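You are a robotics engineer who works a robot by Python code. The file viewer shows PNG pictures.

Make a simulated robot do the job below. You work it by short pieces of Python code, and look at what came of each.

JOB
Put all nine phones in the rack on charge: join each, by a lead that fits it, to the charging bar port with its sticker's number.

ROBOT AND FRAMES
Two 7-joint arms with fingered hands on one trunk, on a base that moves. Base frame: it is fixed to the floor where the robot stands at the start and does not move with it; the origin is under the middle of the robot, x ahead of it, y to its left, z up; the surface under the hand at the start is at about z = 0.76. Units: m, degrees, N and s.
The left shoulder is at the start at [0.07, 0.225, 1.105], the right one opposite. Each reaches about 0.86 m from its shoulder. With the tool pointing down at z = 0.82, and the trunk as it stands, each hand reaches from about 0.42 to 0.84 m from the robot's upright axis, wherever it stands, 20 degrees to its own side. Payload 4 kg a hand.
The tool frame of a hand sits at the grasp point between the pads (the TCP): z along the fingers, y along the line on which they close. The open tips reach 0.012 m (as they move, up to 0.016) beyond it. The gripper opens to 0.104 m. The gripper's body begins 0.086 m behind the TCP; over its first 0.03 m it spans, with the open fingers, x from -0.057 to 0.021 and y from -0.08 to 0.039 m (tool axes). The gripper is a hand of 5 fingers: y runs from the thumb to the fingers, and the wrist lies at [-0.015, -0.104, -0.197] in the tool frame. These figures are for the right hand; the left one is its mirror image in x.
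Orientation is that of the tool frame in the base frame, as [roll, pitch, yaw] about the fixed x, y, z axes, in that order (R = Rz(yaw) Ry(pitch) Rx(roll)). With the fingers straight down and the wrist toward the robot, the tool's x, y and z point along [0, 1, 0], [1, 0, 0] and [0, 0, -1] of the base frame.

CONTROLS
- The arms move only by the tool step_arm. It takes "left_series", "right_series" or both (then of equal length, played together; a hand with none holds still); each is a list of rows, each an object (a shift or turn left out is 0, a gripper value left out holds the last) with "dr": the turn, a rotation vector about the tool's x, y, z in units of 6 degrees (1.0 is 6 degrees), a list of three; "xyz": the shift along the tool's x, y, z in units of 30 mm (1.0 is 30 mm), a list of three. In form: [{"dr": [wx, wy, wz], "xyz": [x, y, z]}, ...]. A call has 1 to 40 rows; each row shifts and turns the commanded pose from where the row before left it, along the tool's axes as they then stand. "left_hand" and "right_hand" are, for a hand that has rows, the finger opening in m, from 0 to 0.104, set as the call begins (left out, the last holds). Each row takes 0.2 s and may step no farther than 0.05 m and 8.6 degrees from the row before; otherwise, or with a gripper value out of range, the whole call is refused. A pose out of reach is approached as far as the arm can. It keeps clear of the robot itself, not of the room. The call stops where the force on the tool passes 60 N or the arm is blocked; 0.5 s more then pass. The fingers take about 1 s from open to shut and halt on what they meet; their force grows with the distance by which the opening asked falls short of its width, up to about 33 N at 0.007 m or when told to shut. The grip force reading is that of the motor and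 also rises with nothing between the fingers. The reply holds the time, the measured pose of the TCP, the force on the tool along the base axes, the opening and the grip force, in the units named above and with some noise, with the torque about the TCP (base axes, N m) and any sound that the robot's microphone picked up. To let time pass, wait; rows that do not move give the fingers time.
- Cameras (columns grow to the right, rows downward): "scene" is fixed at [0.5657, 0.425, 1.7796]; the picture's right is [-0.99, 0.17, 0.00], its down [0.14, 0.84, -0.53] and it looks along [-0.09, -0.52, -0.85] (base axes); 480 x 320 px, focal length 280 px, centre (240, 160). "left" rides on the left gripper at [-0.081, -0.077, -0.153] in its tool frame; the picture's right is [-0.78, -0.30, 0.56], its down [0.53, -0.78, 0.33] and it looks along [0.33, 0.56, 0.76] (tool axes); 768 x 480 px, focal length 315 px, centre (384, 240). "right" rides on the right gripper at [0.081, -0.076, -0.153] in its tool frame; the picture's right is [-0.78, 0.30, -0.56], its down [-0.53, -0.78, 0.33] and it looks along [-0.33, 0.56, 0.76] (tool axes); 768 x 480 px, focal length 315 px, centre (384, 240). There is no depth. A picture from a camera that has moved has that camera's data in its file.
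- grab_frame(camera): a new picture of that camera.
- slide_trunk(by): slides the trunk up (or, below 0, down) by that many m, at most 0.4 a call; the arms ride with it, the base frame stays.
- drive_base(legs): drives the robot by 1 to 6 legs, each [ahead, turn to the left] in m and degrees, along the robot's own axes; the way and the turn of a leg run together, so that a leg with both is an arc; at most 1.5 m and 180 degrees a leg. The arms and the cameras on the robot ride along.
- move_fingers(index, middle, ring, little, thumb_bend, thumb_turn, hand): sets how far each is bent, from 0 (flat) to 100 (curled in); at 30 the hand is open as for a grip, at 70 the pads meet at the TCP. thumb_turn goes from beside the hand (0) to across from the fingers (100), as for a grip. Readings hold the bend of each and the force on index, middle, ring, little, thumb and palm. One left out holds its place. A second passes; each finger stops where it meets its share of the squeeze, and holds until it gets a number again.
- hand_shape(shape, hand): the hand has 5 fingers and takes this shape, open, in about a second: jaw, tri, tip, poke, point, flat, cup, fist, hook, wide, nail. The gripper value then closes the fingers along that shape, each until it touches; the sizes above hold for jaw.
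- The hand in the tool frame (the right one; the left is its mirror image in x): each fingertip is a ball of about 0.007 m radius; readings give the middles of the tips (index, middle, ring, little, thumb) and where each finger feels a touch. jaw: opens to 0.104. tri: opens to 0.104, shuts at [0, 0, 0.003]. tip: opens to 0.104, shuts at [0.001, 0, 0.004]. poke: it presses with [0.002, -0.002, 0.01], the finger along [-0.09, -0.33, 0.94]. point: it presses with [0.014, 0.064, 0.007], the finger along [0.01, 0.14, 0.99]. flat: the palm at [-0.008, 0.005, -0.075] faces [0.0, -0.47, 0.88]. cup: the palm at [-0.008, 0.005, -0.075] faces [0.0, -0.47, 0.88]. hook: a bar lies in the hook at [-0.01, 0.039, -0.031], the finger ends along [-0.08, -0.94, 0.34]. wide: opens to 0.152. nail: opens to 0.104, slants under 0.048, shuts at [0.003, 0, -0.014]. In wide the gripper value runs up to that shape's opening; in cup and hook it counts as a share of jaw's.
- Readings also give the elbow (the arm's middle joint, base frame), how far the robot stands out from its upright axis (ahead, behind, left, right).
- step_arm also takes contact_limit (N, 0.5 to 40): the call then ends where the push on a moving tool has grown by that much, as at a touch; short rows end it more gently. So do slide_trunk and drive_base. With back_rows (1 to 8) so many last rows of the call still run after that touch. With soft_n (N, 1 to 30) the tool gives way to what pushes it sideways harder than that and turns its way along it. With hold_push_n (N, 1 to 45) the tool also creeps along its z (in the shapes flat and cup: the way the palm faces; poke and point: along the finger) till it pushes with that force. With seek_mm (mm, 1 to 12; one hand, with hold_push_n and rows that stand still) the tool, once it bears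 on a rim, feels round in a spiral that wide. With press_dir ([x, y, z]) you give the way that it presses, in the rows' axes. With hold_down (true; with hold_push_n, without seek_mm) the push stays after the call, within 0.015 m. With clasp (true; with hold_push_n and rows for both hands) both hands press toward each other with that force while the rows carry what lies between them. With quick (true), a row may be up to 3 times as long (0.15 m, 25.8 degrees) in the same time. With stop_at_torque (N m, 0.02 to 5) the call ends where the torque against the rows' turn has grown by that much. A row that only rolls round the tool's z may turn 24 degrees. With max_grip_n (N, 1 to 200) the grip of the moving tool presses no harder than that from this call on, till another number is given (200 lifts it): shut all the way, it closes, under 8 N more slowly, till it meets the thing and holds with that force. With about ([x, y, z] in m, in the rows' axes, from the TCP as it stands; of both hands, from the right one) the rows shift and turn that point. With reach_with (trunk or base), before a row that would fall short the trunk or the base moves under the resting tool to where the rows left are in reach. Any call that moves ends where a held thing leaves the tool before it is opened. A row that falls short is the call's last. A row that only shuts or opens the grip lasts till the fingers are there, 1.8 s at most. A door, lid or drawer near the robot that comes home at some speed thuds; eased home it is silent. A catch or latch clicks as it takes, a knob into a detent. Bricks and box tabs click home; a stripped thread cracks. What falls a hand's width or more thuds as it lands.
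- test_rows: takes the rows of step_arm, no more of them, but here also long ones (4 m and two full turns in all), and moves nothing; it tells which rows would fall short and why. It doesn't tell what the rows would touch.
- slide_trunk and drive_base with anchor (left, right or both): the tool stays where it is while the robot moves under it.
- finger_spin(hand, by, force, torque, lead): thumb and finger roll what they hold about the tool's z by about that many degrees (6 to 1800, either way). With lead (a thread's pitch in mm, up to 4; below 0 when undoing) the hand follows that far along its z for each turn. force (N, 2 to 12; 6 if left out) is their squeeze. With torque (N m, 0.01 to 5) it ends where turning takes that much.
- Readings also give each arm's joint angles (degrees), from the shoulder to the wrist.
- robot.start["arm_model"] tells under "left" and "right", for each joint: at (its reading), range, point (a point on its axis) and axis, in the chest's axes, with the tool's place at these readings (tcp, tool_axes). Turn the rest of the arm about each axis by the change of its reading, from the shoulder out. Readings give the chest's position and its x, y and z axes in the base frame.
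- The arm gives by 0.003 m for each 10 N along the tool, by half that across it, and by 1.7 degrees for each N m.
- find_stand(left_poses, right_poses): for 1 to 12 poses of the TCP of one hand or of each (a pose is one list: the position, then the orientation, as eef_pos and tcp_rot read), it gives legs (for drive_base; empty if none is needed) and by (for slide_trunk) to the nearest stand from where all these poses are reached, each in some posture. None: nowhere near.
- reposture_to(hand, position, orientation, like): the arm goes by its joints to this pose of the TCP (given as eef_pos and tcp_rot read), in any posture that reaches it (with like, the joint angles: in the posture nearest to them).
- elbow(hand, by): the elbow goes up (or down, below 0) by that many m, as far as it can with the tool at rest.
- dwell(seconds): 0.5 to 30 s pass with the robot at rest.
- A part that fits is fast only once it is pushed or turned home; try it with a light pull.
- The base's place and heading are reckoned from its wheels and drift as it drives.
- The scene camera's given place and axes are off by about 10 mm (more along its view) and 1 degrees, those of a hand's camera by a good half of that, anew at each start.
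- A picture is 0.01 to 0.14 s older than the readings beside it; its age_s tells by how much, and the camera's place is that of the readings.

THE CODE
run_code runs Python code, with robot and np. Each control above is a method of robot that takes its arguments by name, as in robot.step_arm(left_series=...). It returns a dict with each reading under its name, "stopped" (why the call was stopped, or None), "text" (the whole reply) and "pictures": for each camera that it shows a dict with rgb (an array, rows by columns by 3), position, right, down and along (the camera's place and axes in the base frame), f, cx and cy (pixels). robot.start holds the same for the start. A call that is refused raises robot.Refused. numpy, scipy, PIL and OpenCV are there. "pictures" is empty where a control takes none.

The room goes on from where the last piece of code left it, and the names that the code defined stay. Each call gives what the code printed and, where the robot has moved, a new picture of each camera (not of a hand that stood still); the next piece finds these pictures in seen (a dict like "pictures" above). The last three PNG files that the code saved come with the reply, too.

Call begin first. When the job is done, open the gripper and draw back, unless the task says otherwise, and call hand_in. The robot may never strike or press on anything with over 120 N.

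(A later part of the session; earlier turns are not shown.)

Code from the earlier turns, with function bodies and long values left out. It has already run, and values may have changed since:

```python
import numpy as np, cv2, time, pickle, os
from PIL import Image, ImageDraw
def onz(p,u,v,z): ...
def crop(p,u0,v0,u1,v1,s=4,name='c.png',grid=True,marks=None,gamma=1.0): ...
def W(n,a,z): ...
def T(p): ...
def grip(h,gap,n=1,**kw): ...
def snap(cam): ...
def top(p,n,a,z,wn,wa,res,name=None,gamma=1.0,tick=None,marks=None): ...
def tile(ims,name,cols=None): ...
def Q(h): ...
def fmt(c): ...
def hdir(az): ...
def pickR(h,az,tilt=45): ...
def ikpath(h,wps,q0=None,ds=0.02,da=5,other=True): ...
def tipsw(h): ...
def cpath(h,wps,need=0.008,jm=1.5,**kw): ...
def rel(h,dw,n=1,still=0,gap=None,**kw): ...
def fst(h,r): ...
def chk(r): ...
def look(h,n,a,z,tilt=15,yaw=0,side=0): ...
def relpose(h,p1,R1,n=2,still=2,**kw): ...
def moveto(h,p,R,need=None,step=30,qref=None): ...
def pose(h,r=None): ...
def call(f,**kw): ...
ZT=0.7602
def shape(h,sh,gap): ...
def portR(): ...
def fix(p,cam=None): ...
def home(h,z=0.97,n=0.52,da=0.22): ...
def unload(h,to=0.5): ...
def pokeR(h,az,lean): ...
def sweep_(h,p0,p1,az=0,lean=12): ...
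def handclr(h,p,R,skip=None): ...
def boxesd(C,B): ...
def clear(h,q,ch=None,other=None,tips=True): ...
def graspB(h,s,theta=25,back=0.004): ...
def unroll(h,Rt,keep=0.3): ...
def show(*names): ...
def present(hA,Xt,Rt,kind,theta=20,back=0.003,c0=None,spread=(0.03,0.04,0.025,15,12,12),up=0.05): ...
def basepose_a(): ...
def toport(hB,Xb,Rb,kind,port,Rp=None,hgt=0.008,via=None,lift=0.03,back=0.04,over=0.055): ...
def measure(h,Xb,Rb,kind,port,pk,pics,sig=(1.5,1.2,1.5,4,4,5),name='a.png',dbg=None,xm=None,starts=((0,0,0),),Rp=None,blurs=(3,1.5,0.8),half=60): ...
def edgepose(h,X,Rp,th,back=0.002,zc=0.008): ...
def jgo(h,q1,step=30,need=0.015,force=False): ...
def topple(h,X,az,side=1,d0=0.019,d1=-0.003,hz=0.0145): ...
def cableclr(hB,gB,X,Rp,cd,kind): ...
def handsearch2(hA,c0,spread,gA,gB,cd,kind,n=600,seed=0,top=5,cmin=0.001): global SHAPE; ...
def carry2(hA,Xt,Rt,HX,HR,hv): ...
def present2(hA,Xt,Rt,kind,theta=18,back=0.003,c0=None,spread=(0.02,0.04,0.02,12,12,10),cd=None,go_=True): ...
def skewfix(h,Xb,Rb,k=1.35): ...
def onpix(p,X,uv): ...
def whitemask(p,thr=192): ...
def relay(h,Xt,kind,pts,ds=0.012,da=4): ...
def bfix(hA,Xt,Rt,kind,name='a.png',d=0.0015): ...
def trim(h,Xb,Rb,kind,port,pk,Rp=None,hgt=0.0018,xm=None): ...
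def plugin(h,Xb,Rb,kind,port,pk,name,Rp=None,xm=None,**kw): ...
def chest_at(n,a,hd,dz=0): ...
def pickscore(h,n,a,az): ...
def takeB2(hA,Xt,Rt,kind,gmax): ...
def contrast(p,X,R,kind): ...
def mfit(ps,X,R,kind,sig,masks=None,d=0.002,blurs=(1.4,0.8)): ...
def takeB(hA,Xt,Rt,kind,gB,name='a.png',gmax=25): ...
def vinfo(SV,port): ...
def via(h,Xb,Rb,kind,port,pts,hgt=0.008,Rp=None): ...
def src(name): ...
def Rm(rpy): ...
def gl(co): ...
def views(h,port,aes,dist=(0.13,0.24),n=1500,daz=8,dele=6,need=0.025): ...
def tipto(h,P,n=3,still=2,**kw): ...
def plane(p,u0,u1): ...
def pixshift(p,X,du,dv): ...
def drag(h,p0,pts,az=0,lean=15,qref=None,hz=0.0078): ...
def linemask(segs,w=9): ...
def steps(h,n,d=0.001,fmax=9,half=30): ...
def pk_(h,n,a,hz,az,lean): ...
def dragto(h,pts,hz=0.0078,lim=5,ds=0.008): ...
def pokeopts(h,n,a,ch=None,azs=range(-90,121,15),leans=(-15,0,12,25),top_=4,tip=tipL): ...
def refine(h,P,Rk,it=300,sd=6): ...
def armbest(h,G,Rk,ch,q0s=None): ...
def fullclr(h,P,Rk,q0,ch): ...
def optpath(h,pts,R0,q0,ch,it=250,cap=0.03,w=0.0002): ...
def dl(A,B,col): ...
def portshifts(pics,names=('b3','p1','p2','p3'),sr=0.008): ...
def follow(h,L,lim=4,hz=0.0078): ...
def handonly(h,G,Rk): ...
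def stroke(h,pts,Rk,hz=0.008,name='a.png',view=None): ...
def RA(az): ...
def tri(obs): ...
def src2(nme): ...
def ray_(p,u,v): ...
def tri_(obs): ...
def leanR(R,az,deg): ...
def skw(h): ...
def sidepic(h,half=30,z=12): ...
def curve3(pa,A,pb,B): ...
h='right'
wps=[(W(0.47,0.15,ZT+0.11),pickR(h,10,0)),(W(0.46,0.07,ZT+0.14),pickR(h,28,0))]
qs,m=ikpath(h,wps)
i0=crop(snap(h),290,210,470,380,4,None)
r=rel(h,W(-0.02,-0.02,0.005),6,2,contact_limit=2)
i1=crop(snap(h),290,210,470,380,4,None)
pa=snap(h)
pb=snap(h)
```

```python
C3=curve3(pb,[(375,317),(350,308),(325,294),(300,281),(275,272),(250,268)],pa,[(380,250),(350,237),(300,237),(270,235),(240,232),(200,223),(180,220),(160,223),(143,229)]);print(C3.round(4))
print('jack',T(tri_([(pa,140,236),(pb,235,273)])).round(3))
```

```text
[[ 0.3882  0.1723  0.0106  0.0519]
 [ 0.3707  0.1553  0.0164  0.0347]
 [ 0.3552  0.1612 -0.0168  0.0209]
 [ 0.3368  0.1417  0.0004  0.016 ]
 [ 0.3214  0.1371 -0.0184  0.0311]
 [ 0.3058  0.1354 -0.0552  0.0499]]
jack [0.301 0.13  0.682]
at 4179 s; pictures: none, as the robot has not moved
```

```python
Rg=pickR(h,38,0);G=W(0.390,0.175,ZT)-Rg@np.array([0.003,-0.002,-0.0145])*[1,1,0]
chk(cpath(h,[(G+[0,0,0.02],Rg)],ds=0.01,still=1));i0=crop(snap(h),290,210,470,380,4,None)
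r=rel(h,[0,0,-0.030],15,contact_limit=1.8);fst(h,r)
r=rel(h,[0,0,0.001],1,1);i1=crop(snap(h),290,210,470,380,4,None)
tile([i0,i1],'a.png',2)
```

```text
tips [[0.0019, 0.0193, -0.0138], [0.0029, -0.0202, -0.0147]] touch [[0.0053, 0.015, -0.008]] ff [0.9, 0.0, 0.0, 0.0, 0.0, 0.1] grip 0.1 gap 0.0246 h [7.4 8. ] F [ 0.8 -0.3  0.8] stopped in row 15 (right hand): the force on the tool changed by as much as was asked; the commanded pose now lies on the row's line, as far along as the tool got
at 4185 s; pictures: scene, right, a.png
```

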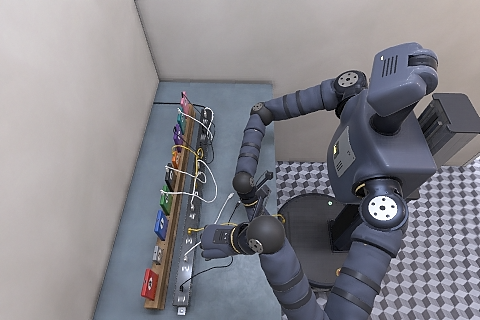

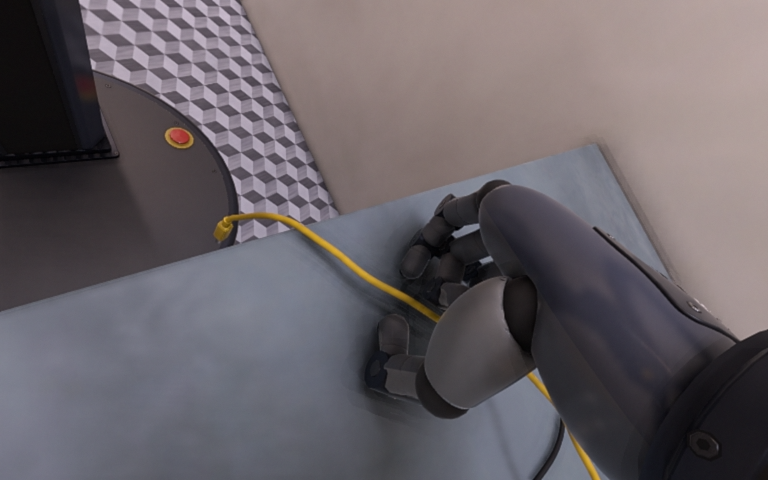

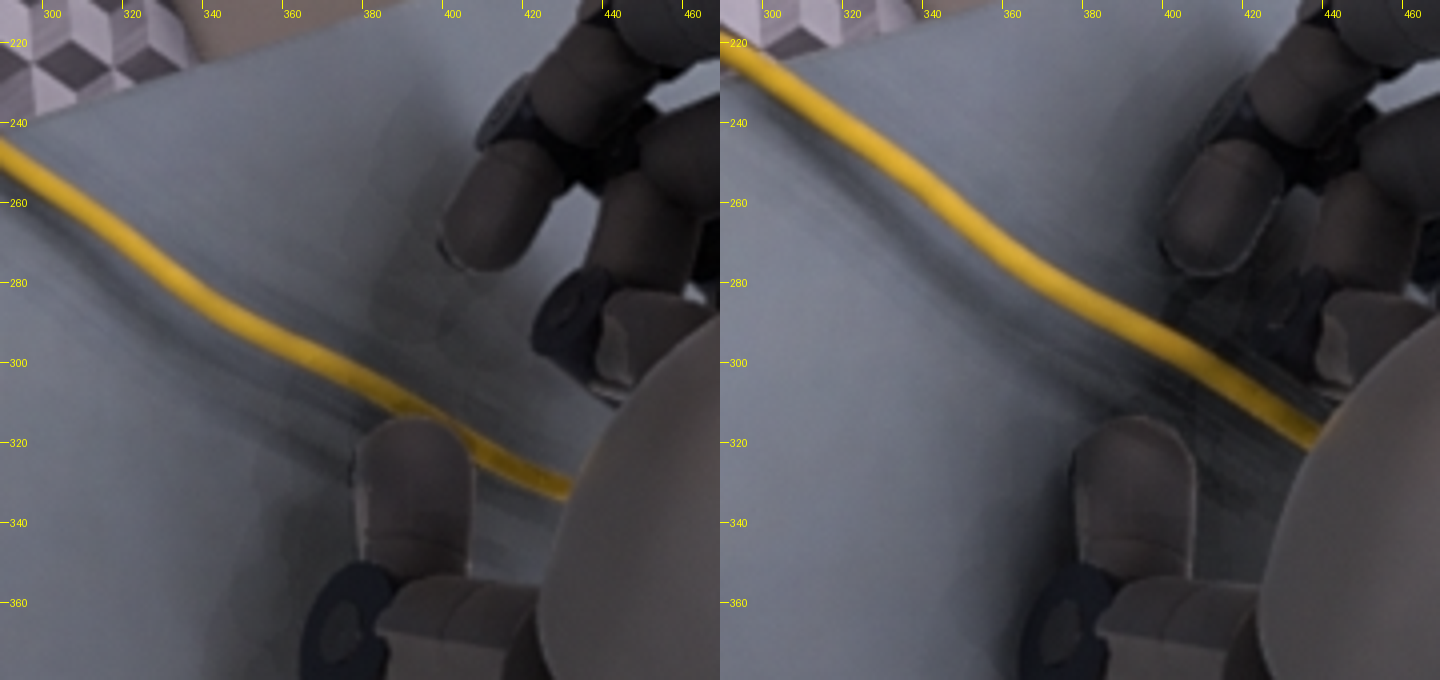

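```python
chk(rel(h,-hdir(38)*0.015,4,0))
r=grip(h,0.0,8,max_grip_n=3);fst(h,r)
P0=T(tipsw(h).mean(0));top3=np.array([0.654,0.231,0.835]);rad=np.linalg.norm(P0-top3);print(P0,rad)
r=chk(rel(h,W(0.012,0,0.03),5,1));fst(h,r)
crop(snap(h),290,210,470,380,4,None).save('a.png')
```

```text
tips [[0.0048, 0.0037, -0.0125], [0.0019, -0.0067, -0.0147]] touch [] ff [0.0, 0.1, 0.0, 0.0, 0.0, 0.1] grip 2.7 gap 0.0 h [7.4 9.5] F [-0.   0.1 -0.1] 
[0.3772 0.1663 0.7687] 0.29187836174811727
  tips [[0.0034, 0.0026, -0.0128], [0.0026, -0.0079, -0.0147]] touch [] ff [0.1, 0.0, 0.0, 0.0, 0.0, 0.1] grip 3.1 gap 0.0 h [37.2 39.1] F [-0.4  0.4 -0.4]
at 4190 s; pictures: scene, right, a.png
```

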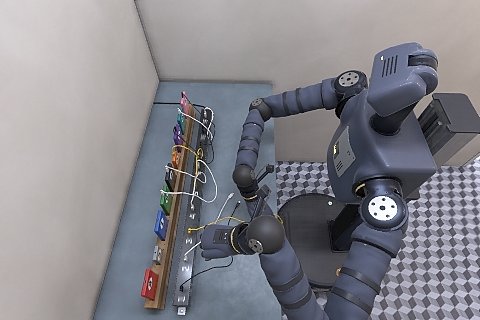

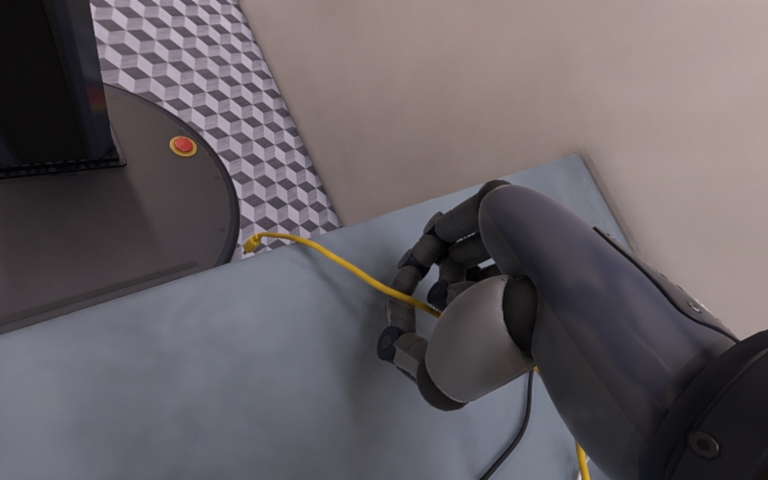

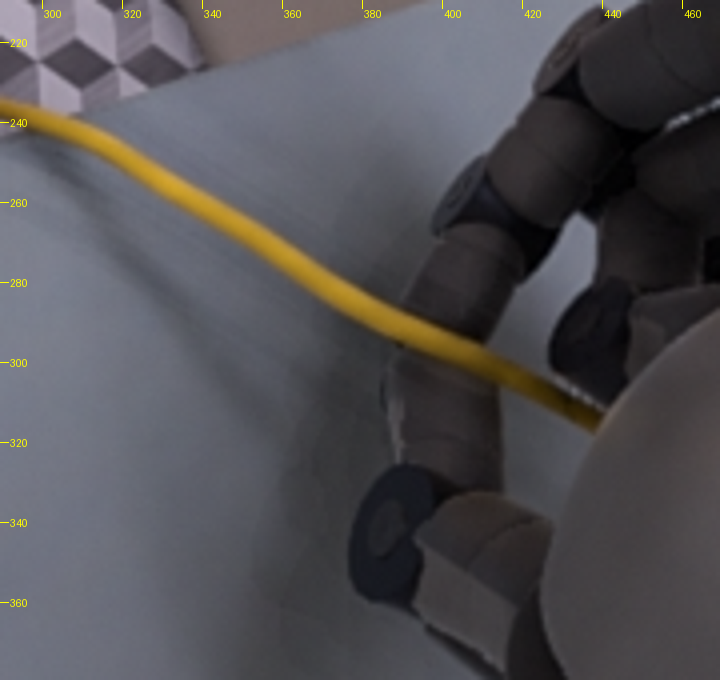

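```python
def ringwp(n,a,z,az): return (W(n,a,z-0.017),pickR('right',az,0))
wps=[ringwp(0.40,0.165,0.87,38),ringwp(0.43,0.13,0.94,45),ringwp(0.49,0.035,0.94,65)]
qs,m=ikpath(h,wps);print(fmt(m),qs[-1].round())
r=cpath(h,wps[:2],ds=0.006,da=3,still=2,contact_limit=2.5);fst(h,r);i0=Image.fromarray(snap(h)['rgb'])
if not r['stopped']:
    r=cpath(h,wps[2:],ds=0.006,da=3,still=2,contact_limit=2.5);fst(h,r)
tile([i0,Image.fromarray(snap('left')['rgb'])],'a.png',2)
```

```text
{'table': 0.067, 'bar': 0.177, 'rack': 0.202, 'phones': 0.189, 'wall': 0.282, 'body': 0.169, 'other': 0.168, 'jm': 11.468} [  78.   16.  -70.   81.  114. -104.  -84.]
  tips [[0.0034, 0.0026, -0.0128], [0.0026, -0.0079, -0.0147]] touch [] ff [0.0, 0.1, 0.0, 0.1, 0.1, 0.0] grip 2.7 gap 0.0 h [175.4 177.3] F [ 0.1 -0.4 -0.2] 
  tips [[0.0034, 0.0026, -0.0128], [0.0026, -0.0079, -0.0147]] touch [] ff [0.0, 0.0, 0.0, 0.0, 0.0, 0.0] grip 3.0 gap 0.0 h [176.2 178.1] F [ 0.2 -0.1 -0. ]
at 4204 s; pictures: scene, right, a.png
```

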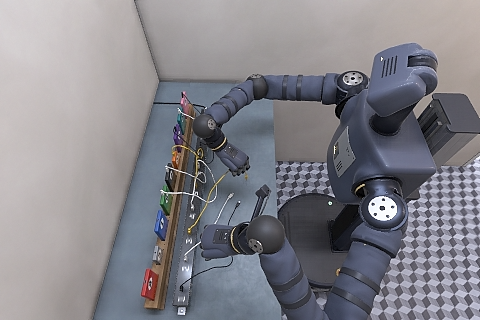

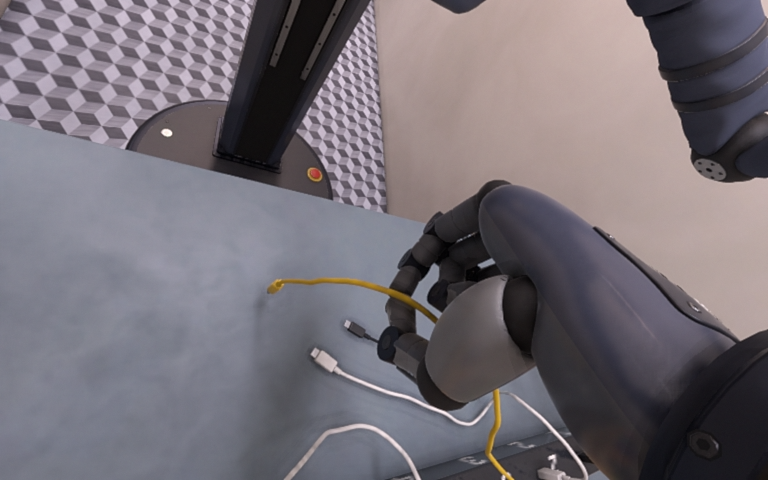

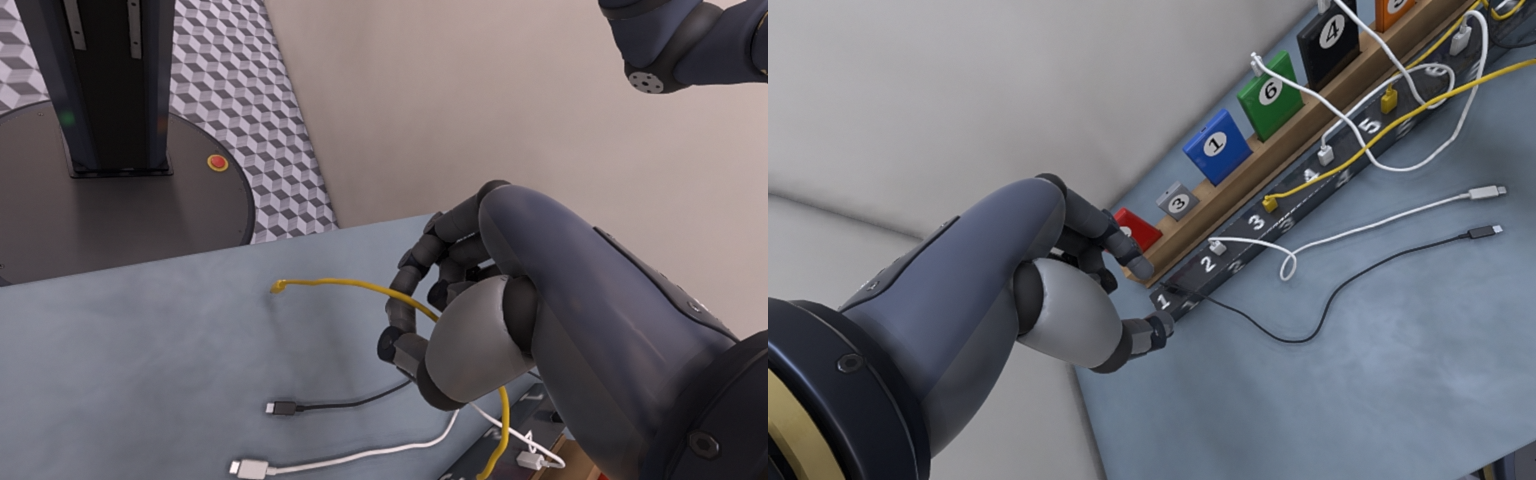

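```python
wps=[ringwp(0.485,0.01,0.93,68),ringwp(0.485,0.015,0.905,68),ringwp(0.47,0.06,0.88,68),ringwp(0.452,0.10,0.835,65),ringwp(0.437,0.135,0.79,60)]
qs,m=ikpath(h,wps);print(fmt(m),qs[-1].round());ims=[]
for seg in(wps[:2],wps[2:3],wps[3:]):
    r=cpath(h,seg,ds=0.005,da=3,still=2,contact_limit=2.5);fst(h,r);ims.append(Image.fromarray(snap(h)['rgb']).crop((60,140,500,440)).resize((660,450),Image.LANCZOS))
    if r['stopped']: break
tile(ims,'a.png',3)
```

```text
{'table': 0.039, 'bar': 0.13, 'rack': 0.168, 'phones': 0.155, 'wall': 0.263, 'body': 0.193, 'other': 0.204, 'jm': 9.676} [ 64.   5. -79.  78. 100. -86. -81.]
  tips [[0.0034, 0.0026, -0.0128], [0.0026, -0.0079, -0.0147]] touch [] ff [0.0, 0.0, 0.1, 0.0, 0.0, 0.0] grip 3.3 gap 0.0 h [140.3 142.2] F [ 0.3  0.3 -0.1] 
  tips [[0.0034, 0.0026, -0.0128], [0.0026, -0.0079, -0.0147]] touch [] ff [0.1, 0.0, 0.0, 0.1, 0.1, 0.0] grip 3.2 gap 0.0 h [115.8 117.7] F [0.2 0.7 0.2] 
  tips [[0.0034, 0.0026, -0.0128], [0.0026, -0.0079, -0.0147]] touch [] ff [0.0, 0.0, 0.1, 0.0, 0.1, 0.1] grip 2.8 gap 0.0 h [25.4 27.3] F [ 0.   0.1 -0.4]
at 4218 s; pictures: scene, right, a.png
```

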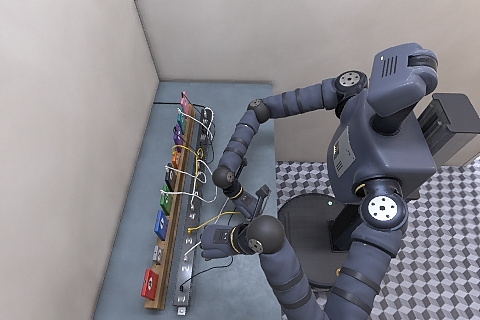

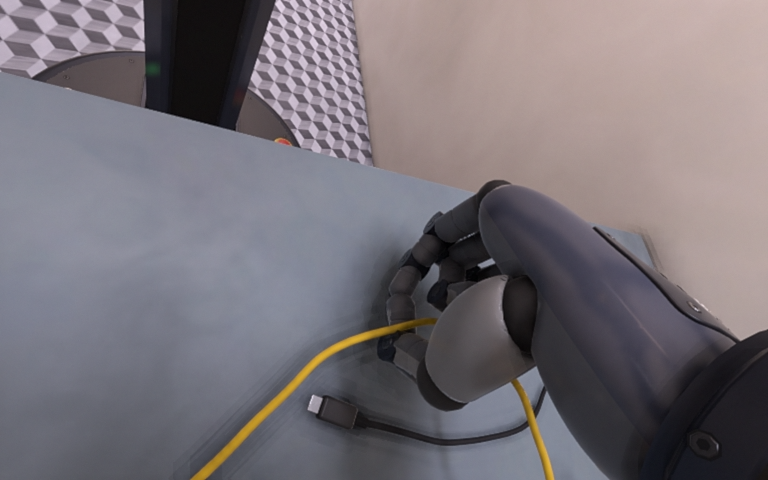

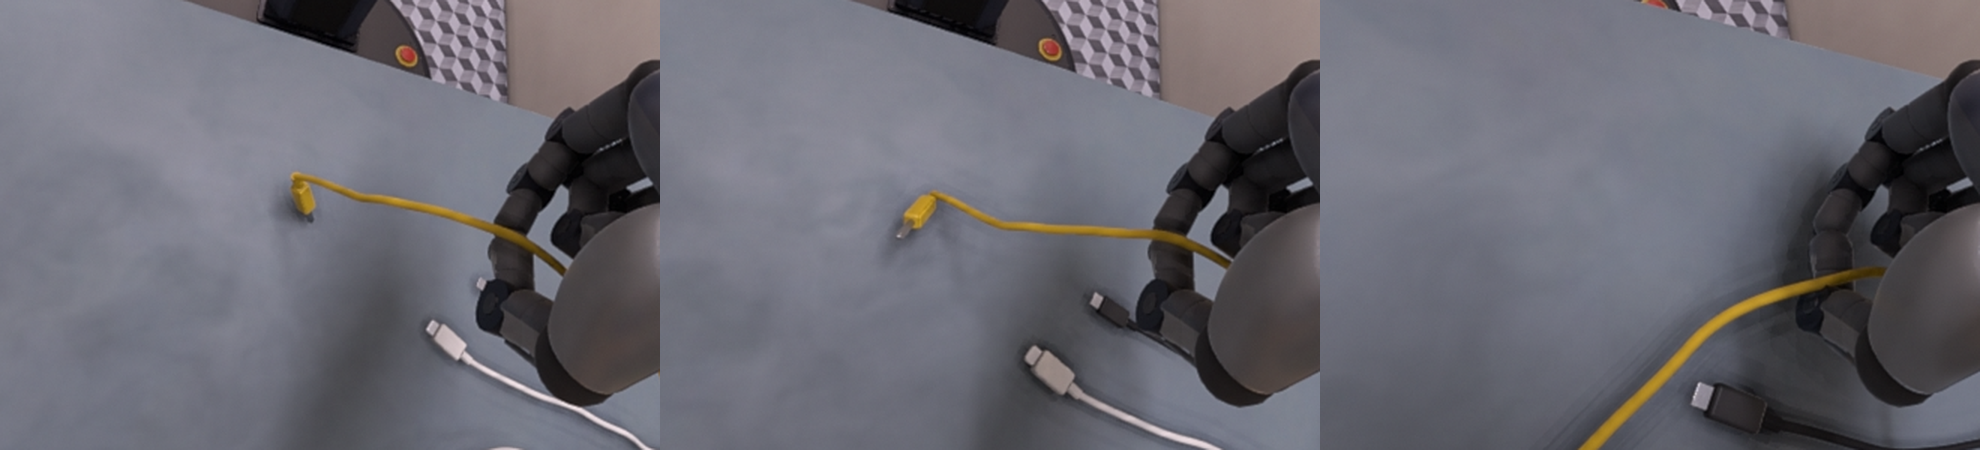

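```python
pl=snap('left');Image.fromarray(pl['rgb']).save('a.png')
ps=snap('scene');Image.fromarray(ps['rgb']).crop((150,130,330,270)).resize((1080,840),Image.LANCZOS).save('b.png')
```

```text
at 4223 s; pictures: a.png, b.png
```

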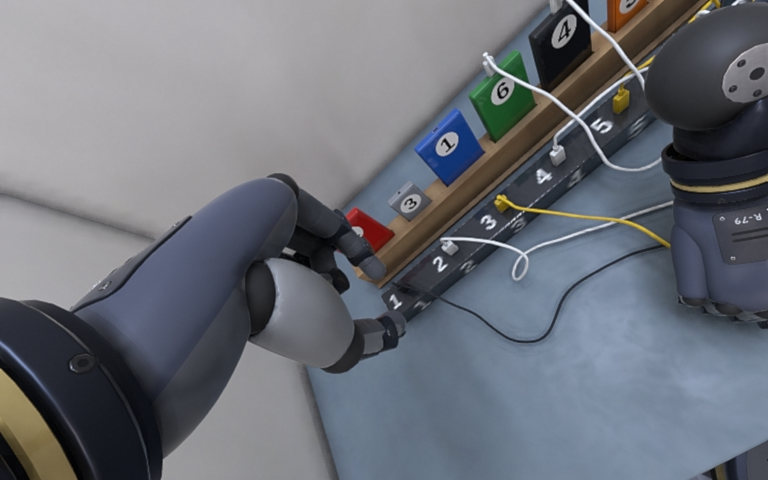

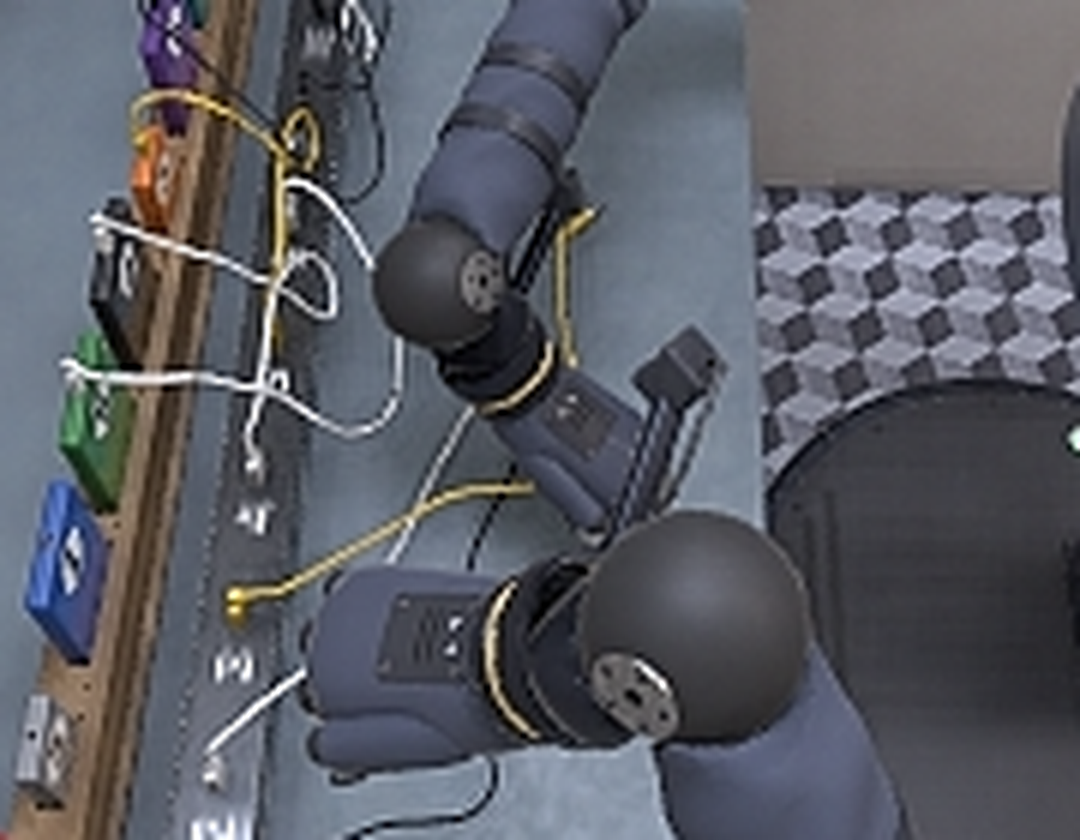

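```python
r=grip(h,0.05,5,max_grip_n=200);Rg=pose(h)[1]
r=chk(rel(h,-Rg[:,1]*0.012,3,1));i0=Image.fromarray(snap(h)['rgb'])
r=chk(rel(h,[0,0,0.07],8,1));i1=Image.fromarray(snap(h)['rgb']);tile([i0,i1],'b.png',2)
```

```text
at 4233 s; pictures: scene, right, b.png
```

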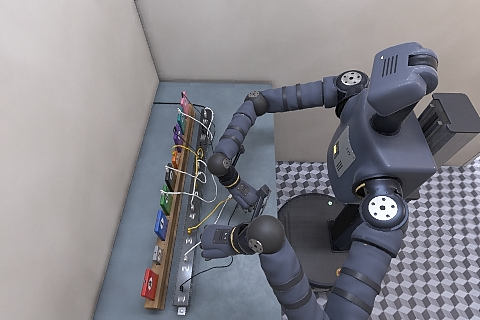

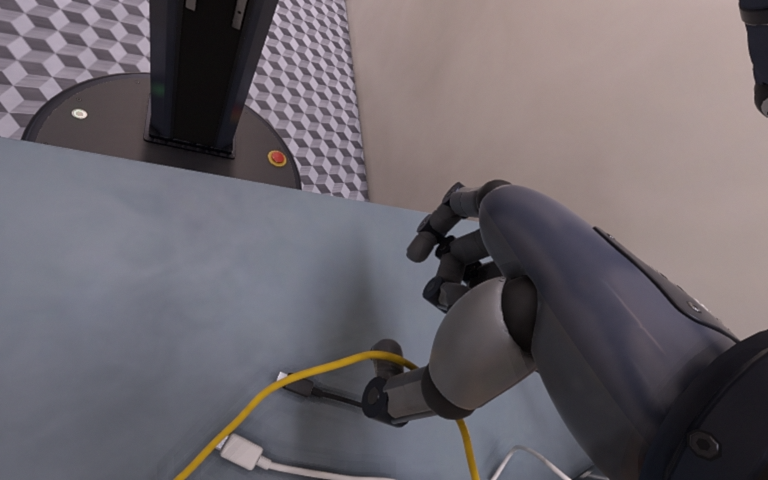

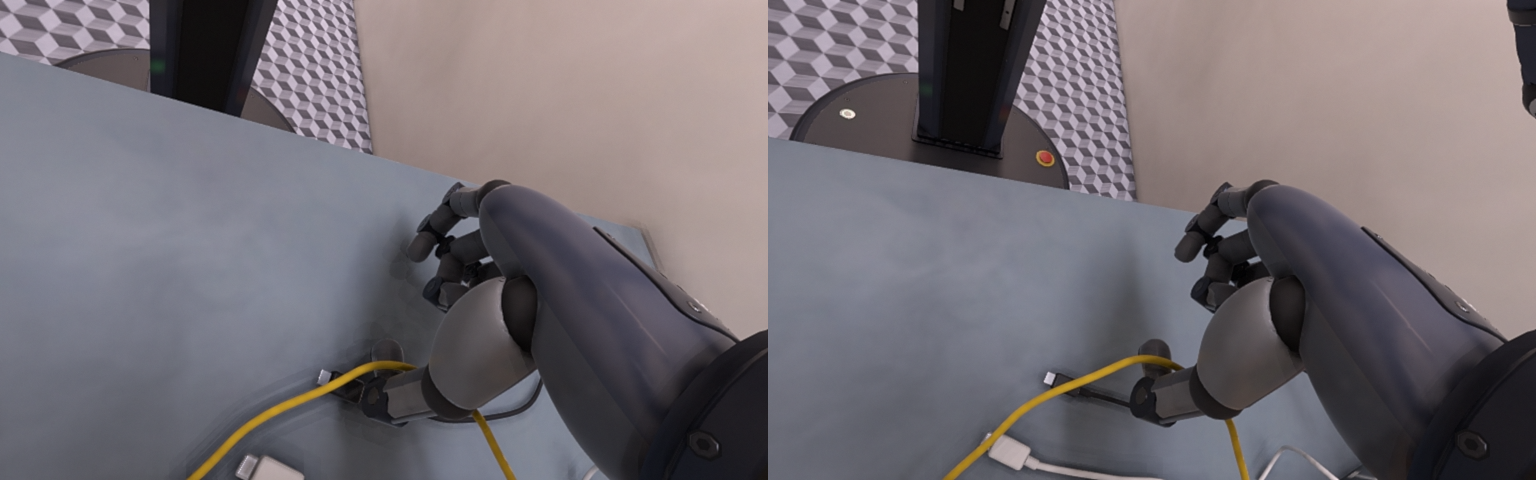

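```python
r=chk(rel(h,[0,0,-0.045]+Rg[:,1]*0.02,6,0))
r=grip(h,0.075,5);fst(h,r);i0=Image.fromarray(snap(h)['rgb'])
r=chk(rel(h,[0,0,0.07]-Rg[:,1]*0.01,8,1));i1=Image.fromarray(snap(h)['rgb']);tile([i0,i1],'b.png',2)
```

```text
tips [[-0.0002, 0.0435, 0.0035], [0.0008, -0.045, 0.0027]] touch [] ff [0.1, 0.0, 0.1, 0.1, 0.1, 0.0] grip 0.0 gap 0.0719 h [33.5 34.3] F [ 0.1  0.1 -0. ]
at 4243 s; pictures: scene, right, b.png
```

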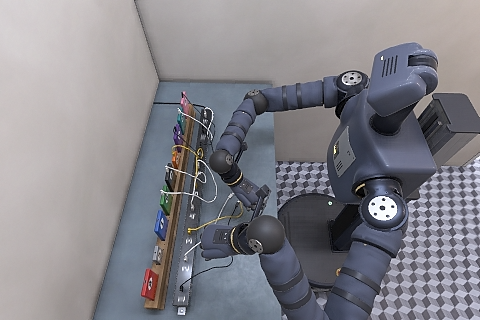

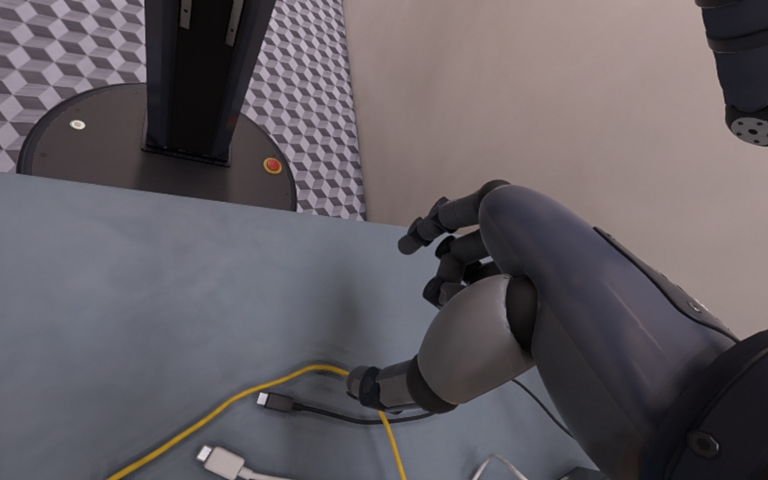

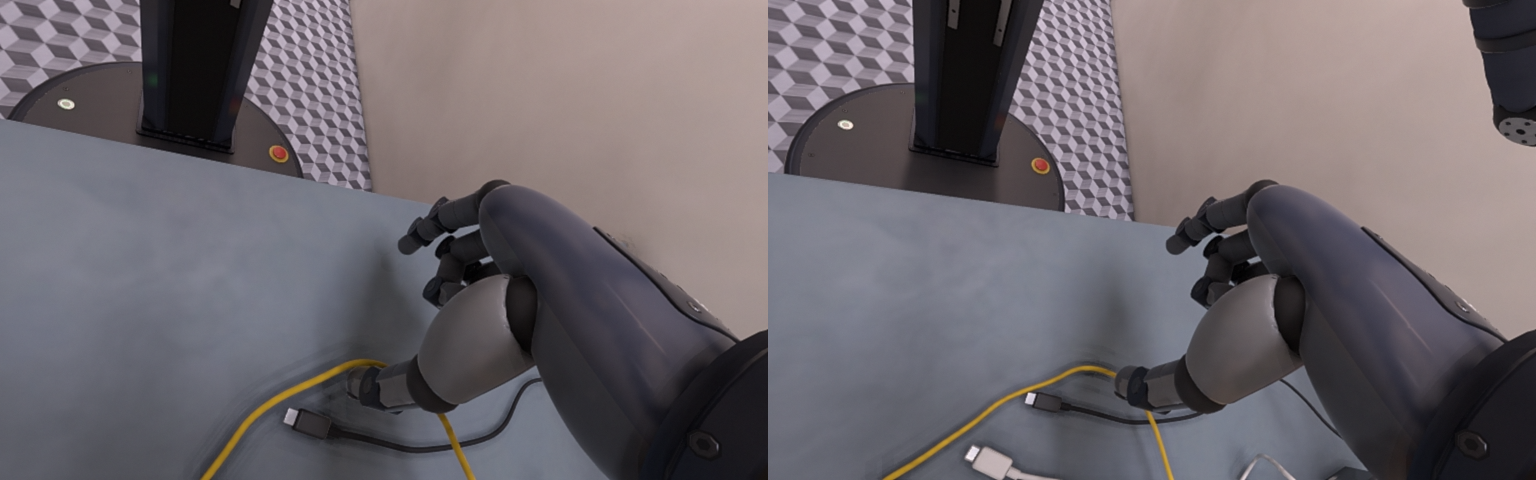

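```python
shape(h,'nail',0.0166)
p=look('right',0.47,-0.10,1.05,tilt=5)
top(p,0.48,0.0,ZT+0.005,0.36,0.50,0.0005,'a.png',0.8);print(Q(h).round())
```

```text
[ 66.  64. -72. 131.  70. -72. 100.]
at 4266 s; pictures: scene, right, a.png
```

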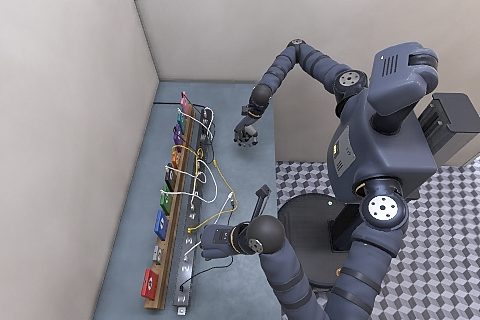

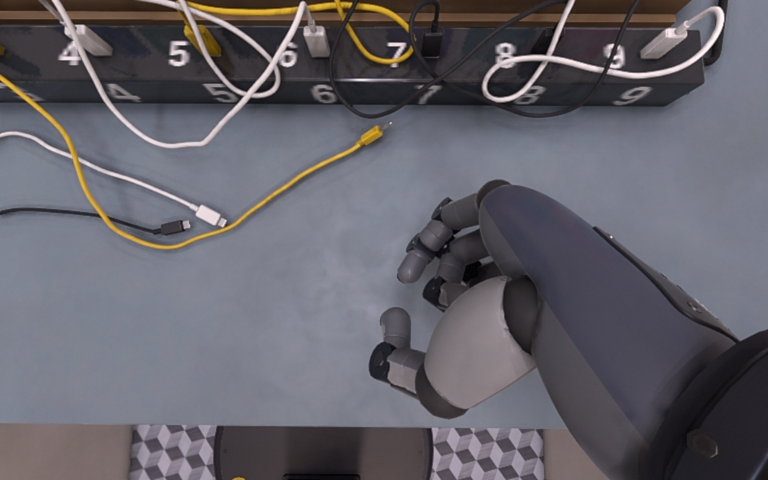

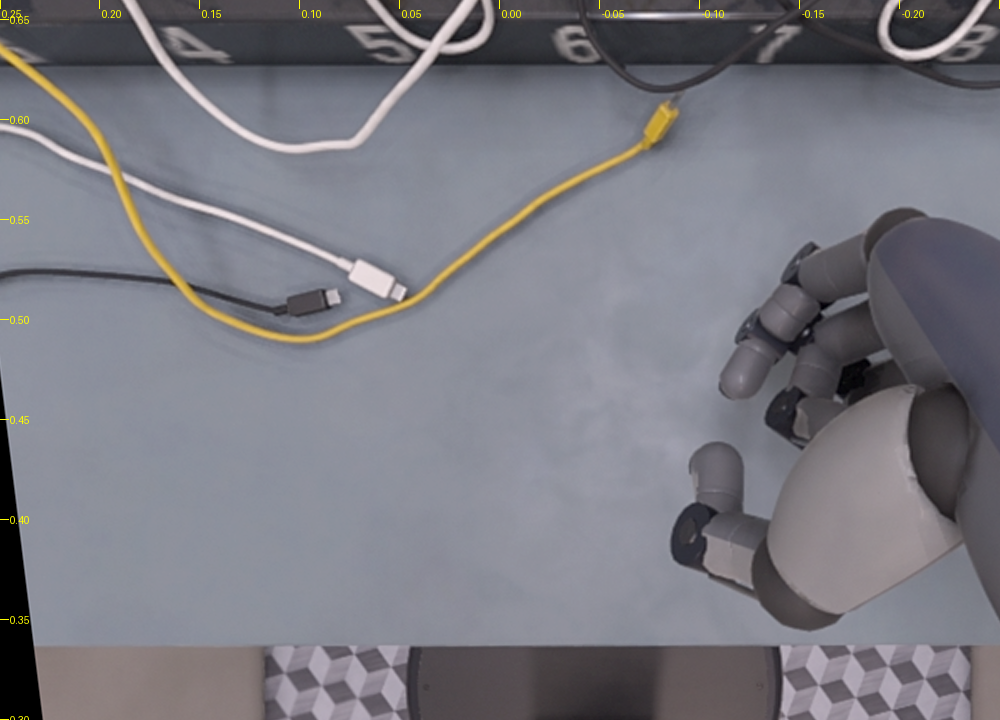

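```python
ims=[]
for k in range(8):
    call(robot.dwell,seconds=0.5);p=snap('right');ims.append(top(p,0.56,-0.05,ZT+0.005,0.16,0.20,0.0004,None,0.8))
tile(ims,'a.png',4)
```

```text
at 4281 s; pictures: scene, a.png
```

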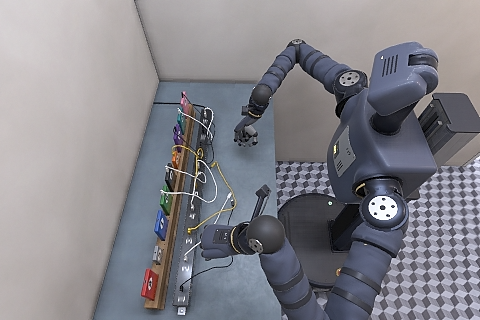

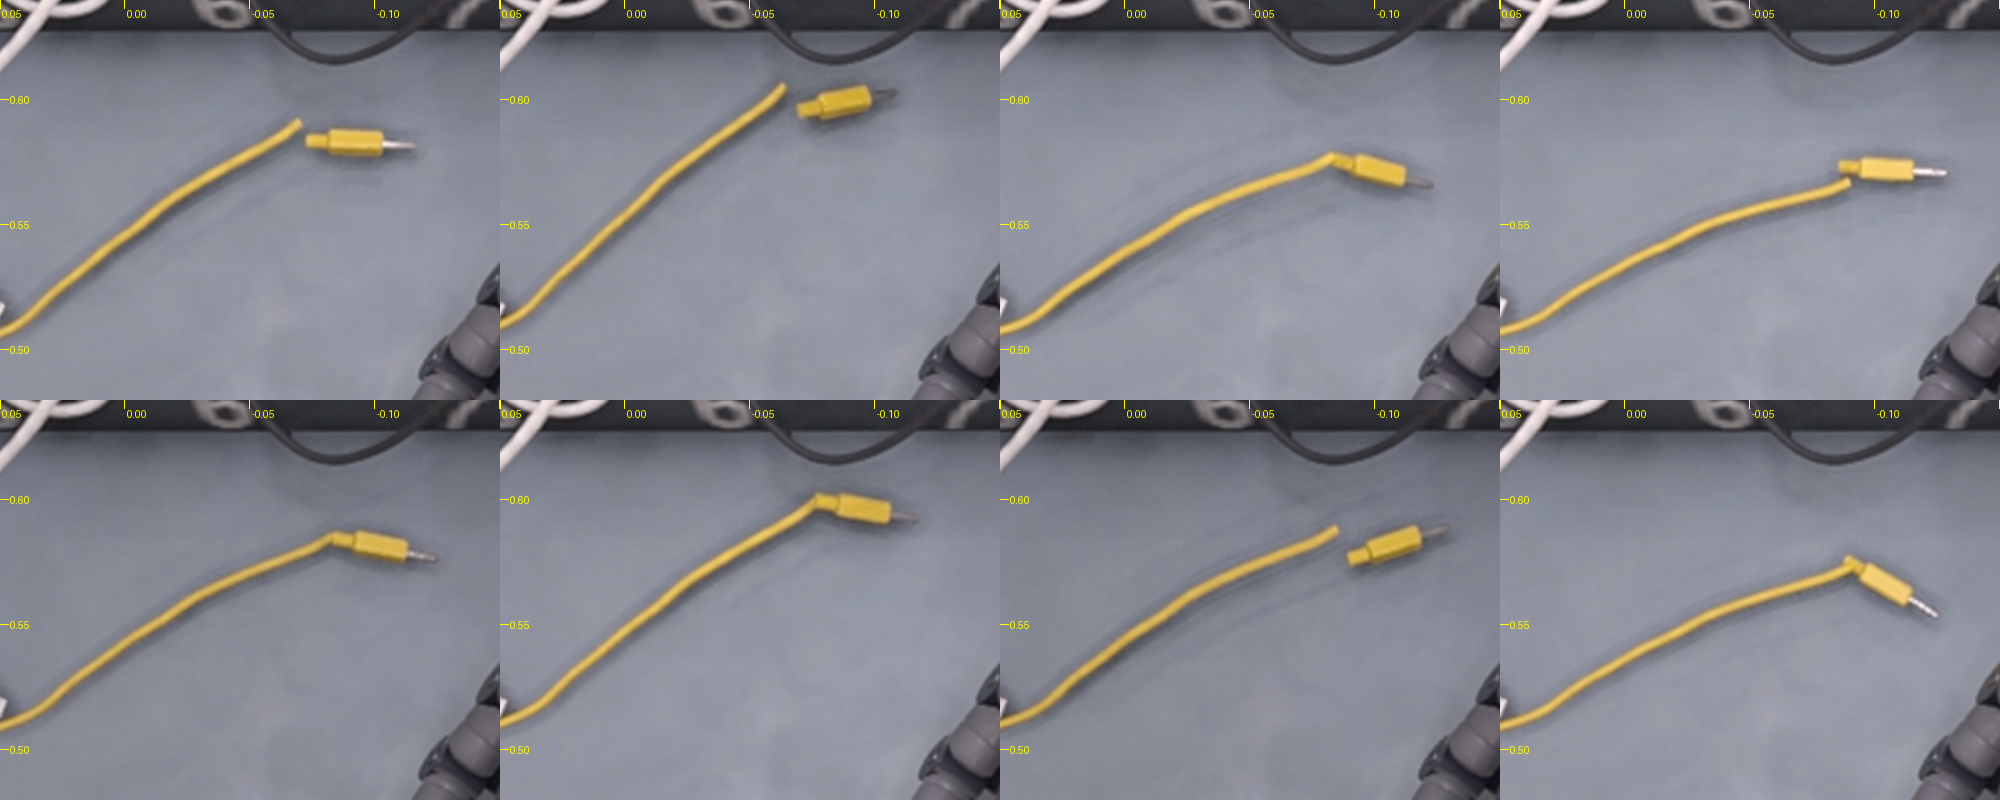

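```python
pr=snap('right');pl=snap('left')
tile([Image.fromarray(pr['rgb']).crop((0,40,300,300)).resize((900,780),Image.LANCZOS),Image.fromarray(pl['rgb']).crop((468,120,768,380)).resize((900,780),Image.LANCZOS)],'a.png',2)
def ypts(p,box,step=12,axis=0):
    hsv=cv2.cvtColor(np.ascontiguousarray(p['rgb']),cv2.COLOR_RGB2HSV);m=(hsv[...,0]>15)&(hsv[...,0]<35)&(hsv[...,1]>140)&(hsv[...,2]>90)
    u0,v0,u1,v1=box;out=[]
    for u in range(u0,u1,step):
        vs=np.nonzero(m[v0:v1,u])[0]
        if len(vs) and vs.max()-vs.min()<25: out.append((u,v0+vs.mean()))
    return out
A_=ypts(pr,(20,70,240,260),15);B_=ypts(pl,(510,190,767,330),8);print(np.round(A_,1).tolist());print(np.round(B_,1).tolist())
print(curve3(pr,A_,pl,B_).round(3))
```

```text
[[20.0, 89.0], [35.0, 101.0], [50.0, 113.0], [65.0, 127.0], [80.0, 153.5], [95.0, 189.0], [110.0, 209.5], [125.0, 224.0], [140.0, 232.5], [155.0, 237.5], [170.0, 241.0], [185.0, 240.0], [200.0, 234.0], [215.0, 228.0], [230.0, 222.0]]
[[510.0, 202.2], [518.0, 205.5], [526.0, 204.0], [534.0, 205.7], [542.0, 205.5], [550.0, 205.5], [638.0, 217.0], [646.0, 220.0], [654.0, 223.0], [662.0, 226.0], [670.0, 229.0], [678.0, 231.0], [686.0, 229.5], [694.0, 229.0], [702.0, 227.5], [710.0, 223.5], [718.0, 215.0], [726.0, 199.0]]
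[[ 0.616  0.2    0.046  0.045]
 [ 0.607  0.191  0.043  0.334]
 [ 0.6    0.184  0.037  0.203]
 [ 0.591  0.175  0.032  0.37 ]
 [ 0.567  0.159  0.032  0.352]
 [ 0.536  0.141  0.035  0.062]
 [ 0.52   0.134  0.028  0.068]
 [ 0.509  0.127  0.02   0.042]
 [ 0.502  0.118  0.014  0.005]
 [ 0.499  0.109  0.007  0.025]
 [ 0.496  0.098  0.003  0.007]
 [ 0.497  0.087 -0.     0.004]
 [ 0.503  0.072  0.001  0.013]
 [ 0.516  0.092 -0.06   0.019]
 [ 0.527  0.089 -0.087  0.012]]
at 4285 s; pictures: a.png
```

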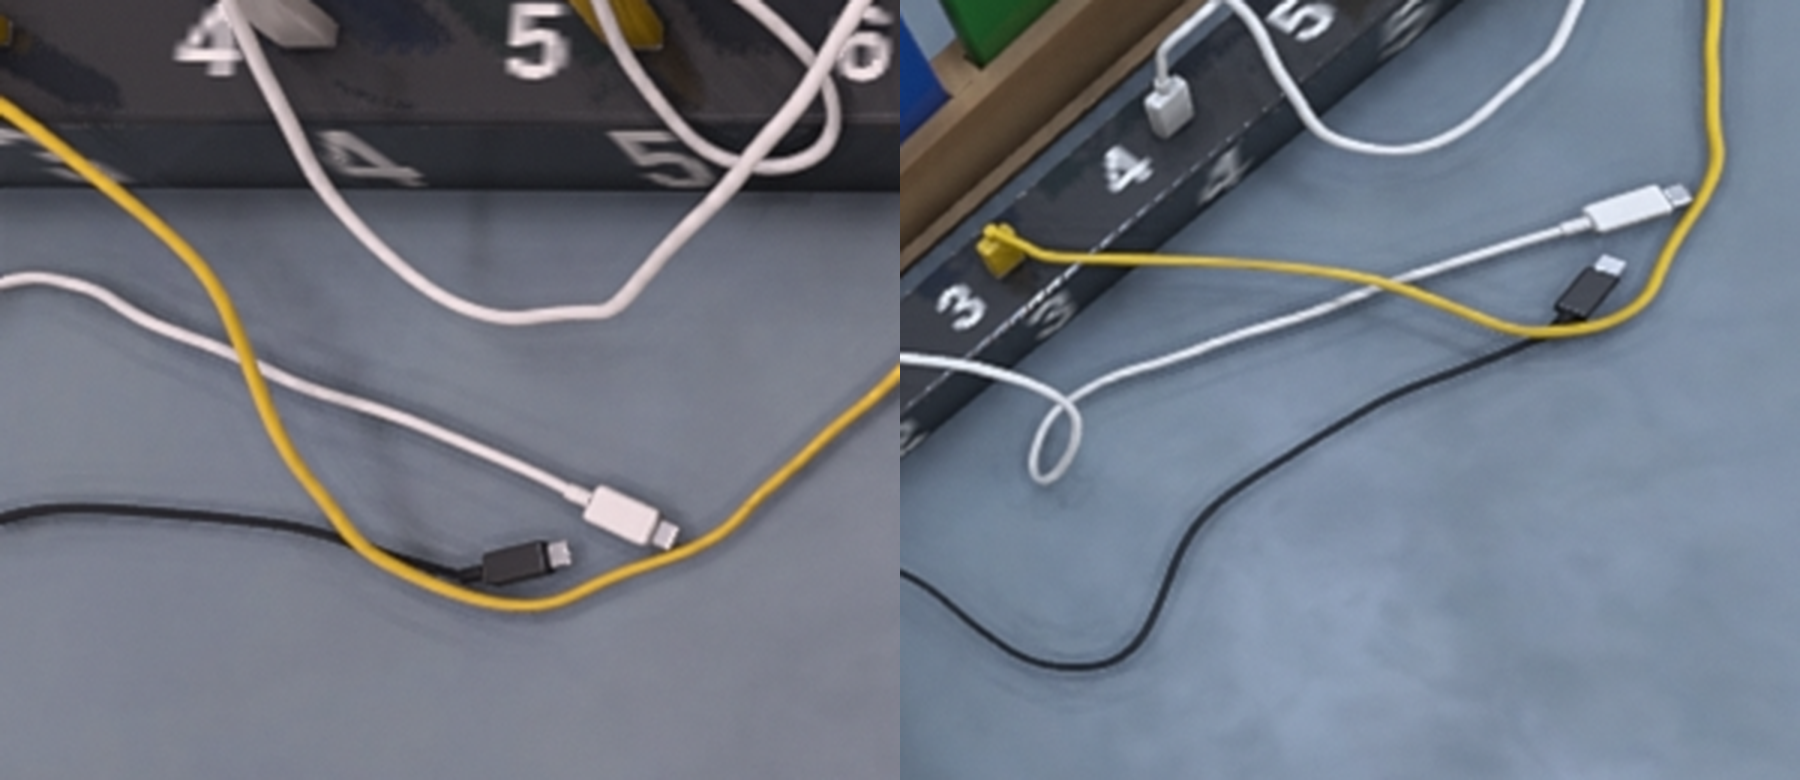

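```python
home('right',1.0,n=0.46,da=0.27)
h='left';shape(h,'nail',0.03);Rg=pickR(h,28,10);tipc=np.array([-0.003,-0.002,-0.0145])
G=W(0.525,0.136,ZT+0.015)-Rg@tipc
sc,q=pickscore(h,0.525,0.136,28);print(sc,q.round())
moveto(h,G+[0,0,0.09],Rg,qref=q);print(Q(h).round());i0=Image.fromarray(snap(h)['rgb'])
r=relpose(h,G,Rg,n=12,still=1,contact_limit=2.5);fst(h,r)
tile([i0,Image.fromarray(snap(h)['rgb'])],'a.png',2);Image.fromarray(snap('right')['rgb']).save('b.png')
```

```text
1.4 [ 39.  38. -52. 106.  61. -64. -13.]
[ 48.  39. -50. 118.  57. -75.  -3.]
  tips [[-0.0025, 0.0222, -0.0141], [-0.0018, -0.0224, -0.0152]] touch [] ff [0.0, 0.1, 0.0, 0.0, 0.0, 0.0] grip 0.1 gap 0.0295 h [14.3 15.5] F [-0.5 -0.   0.5]
at 4313 s; pictures: scene, right, left, a.png, b.png
```

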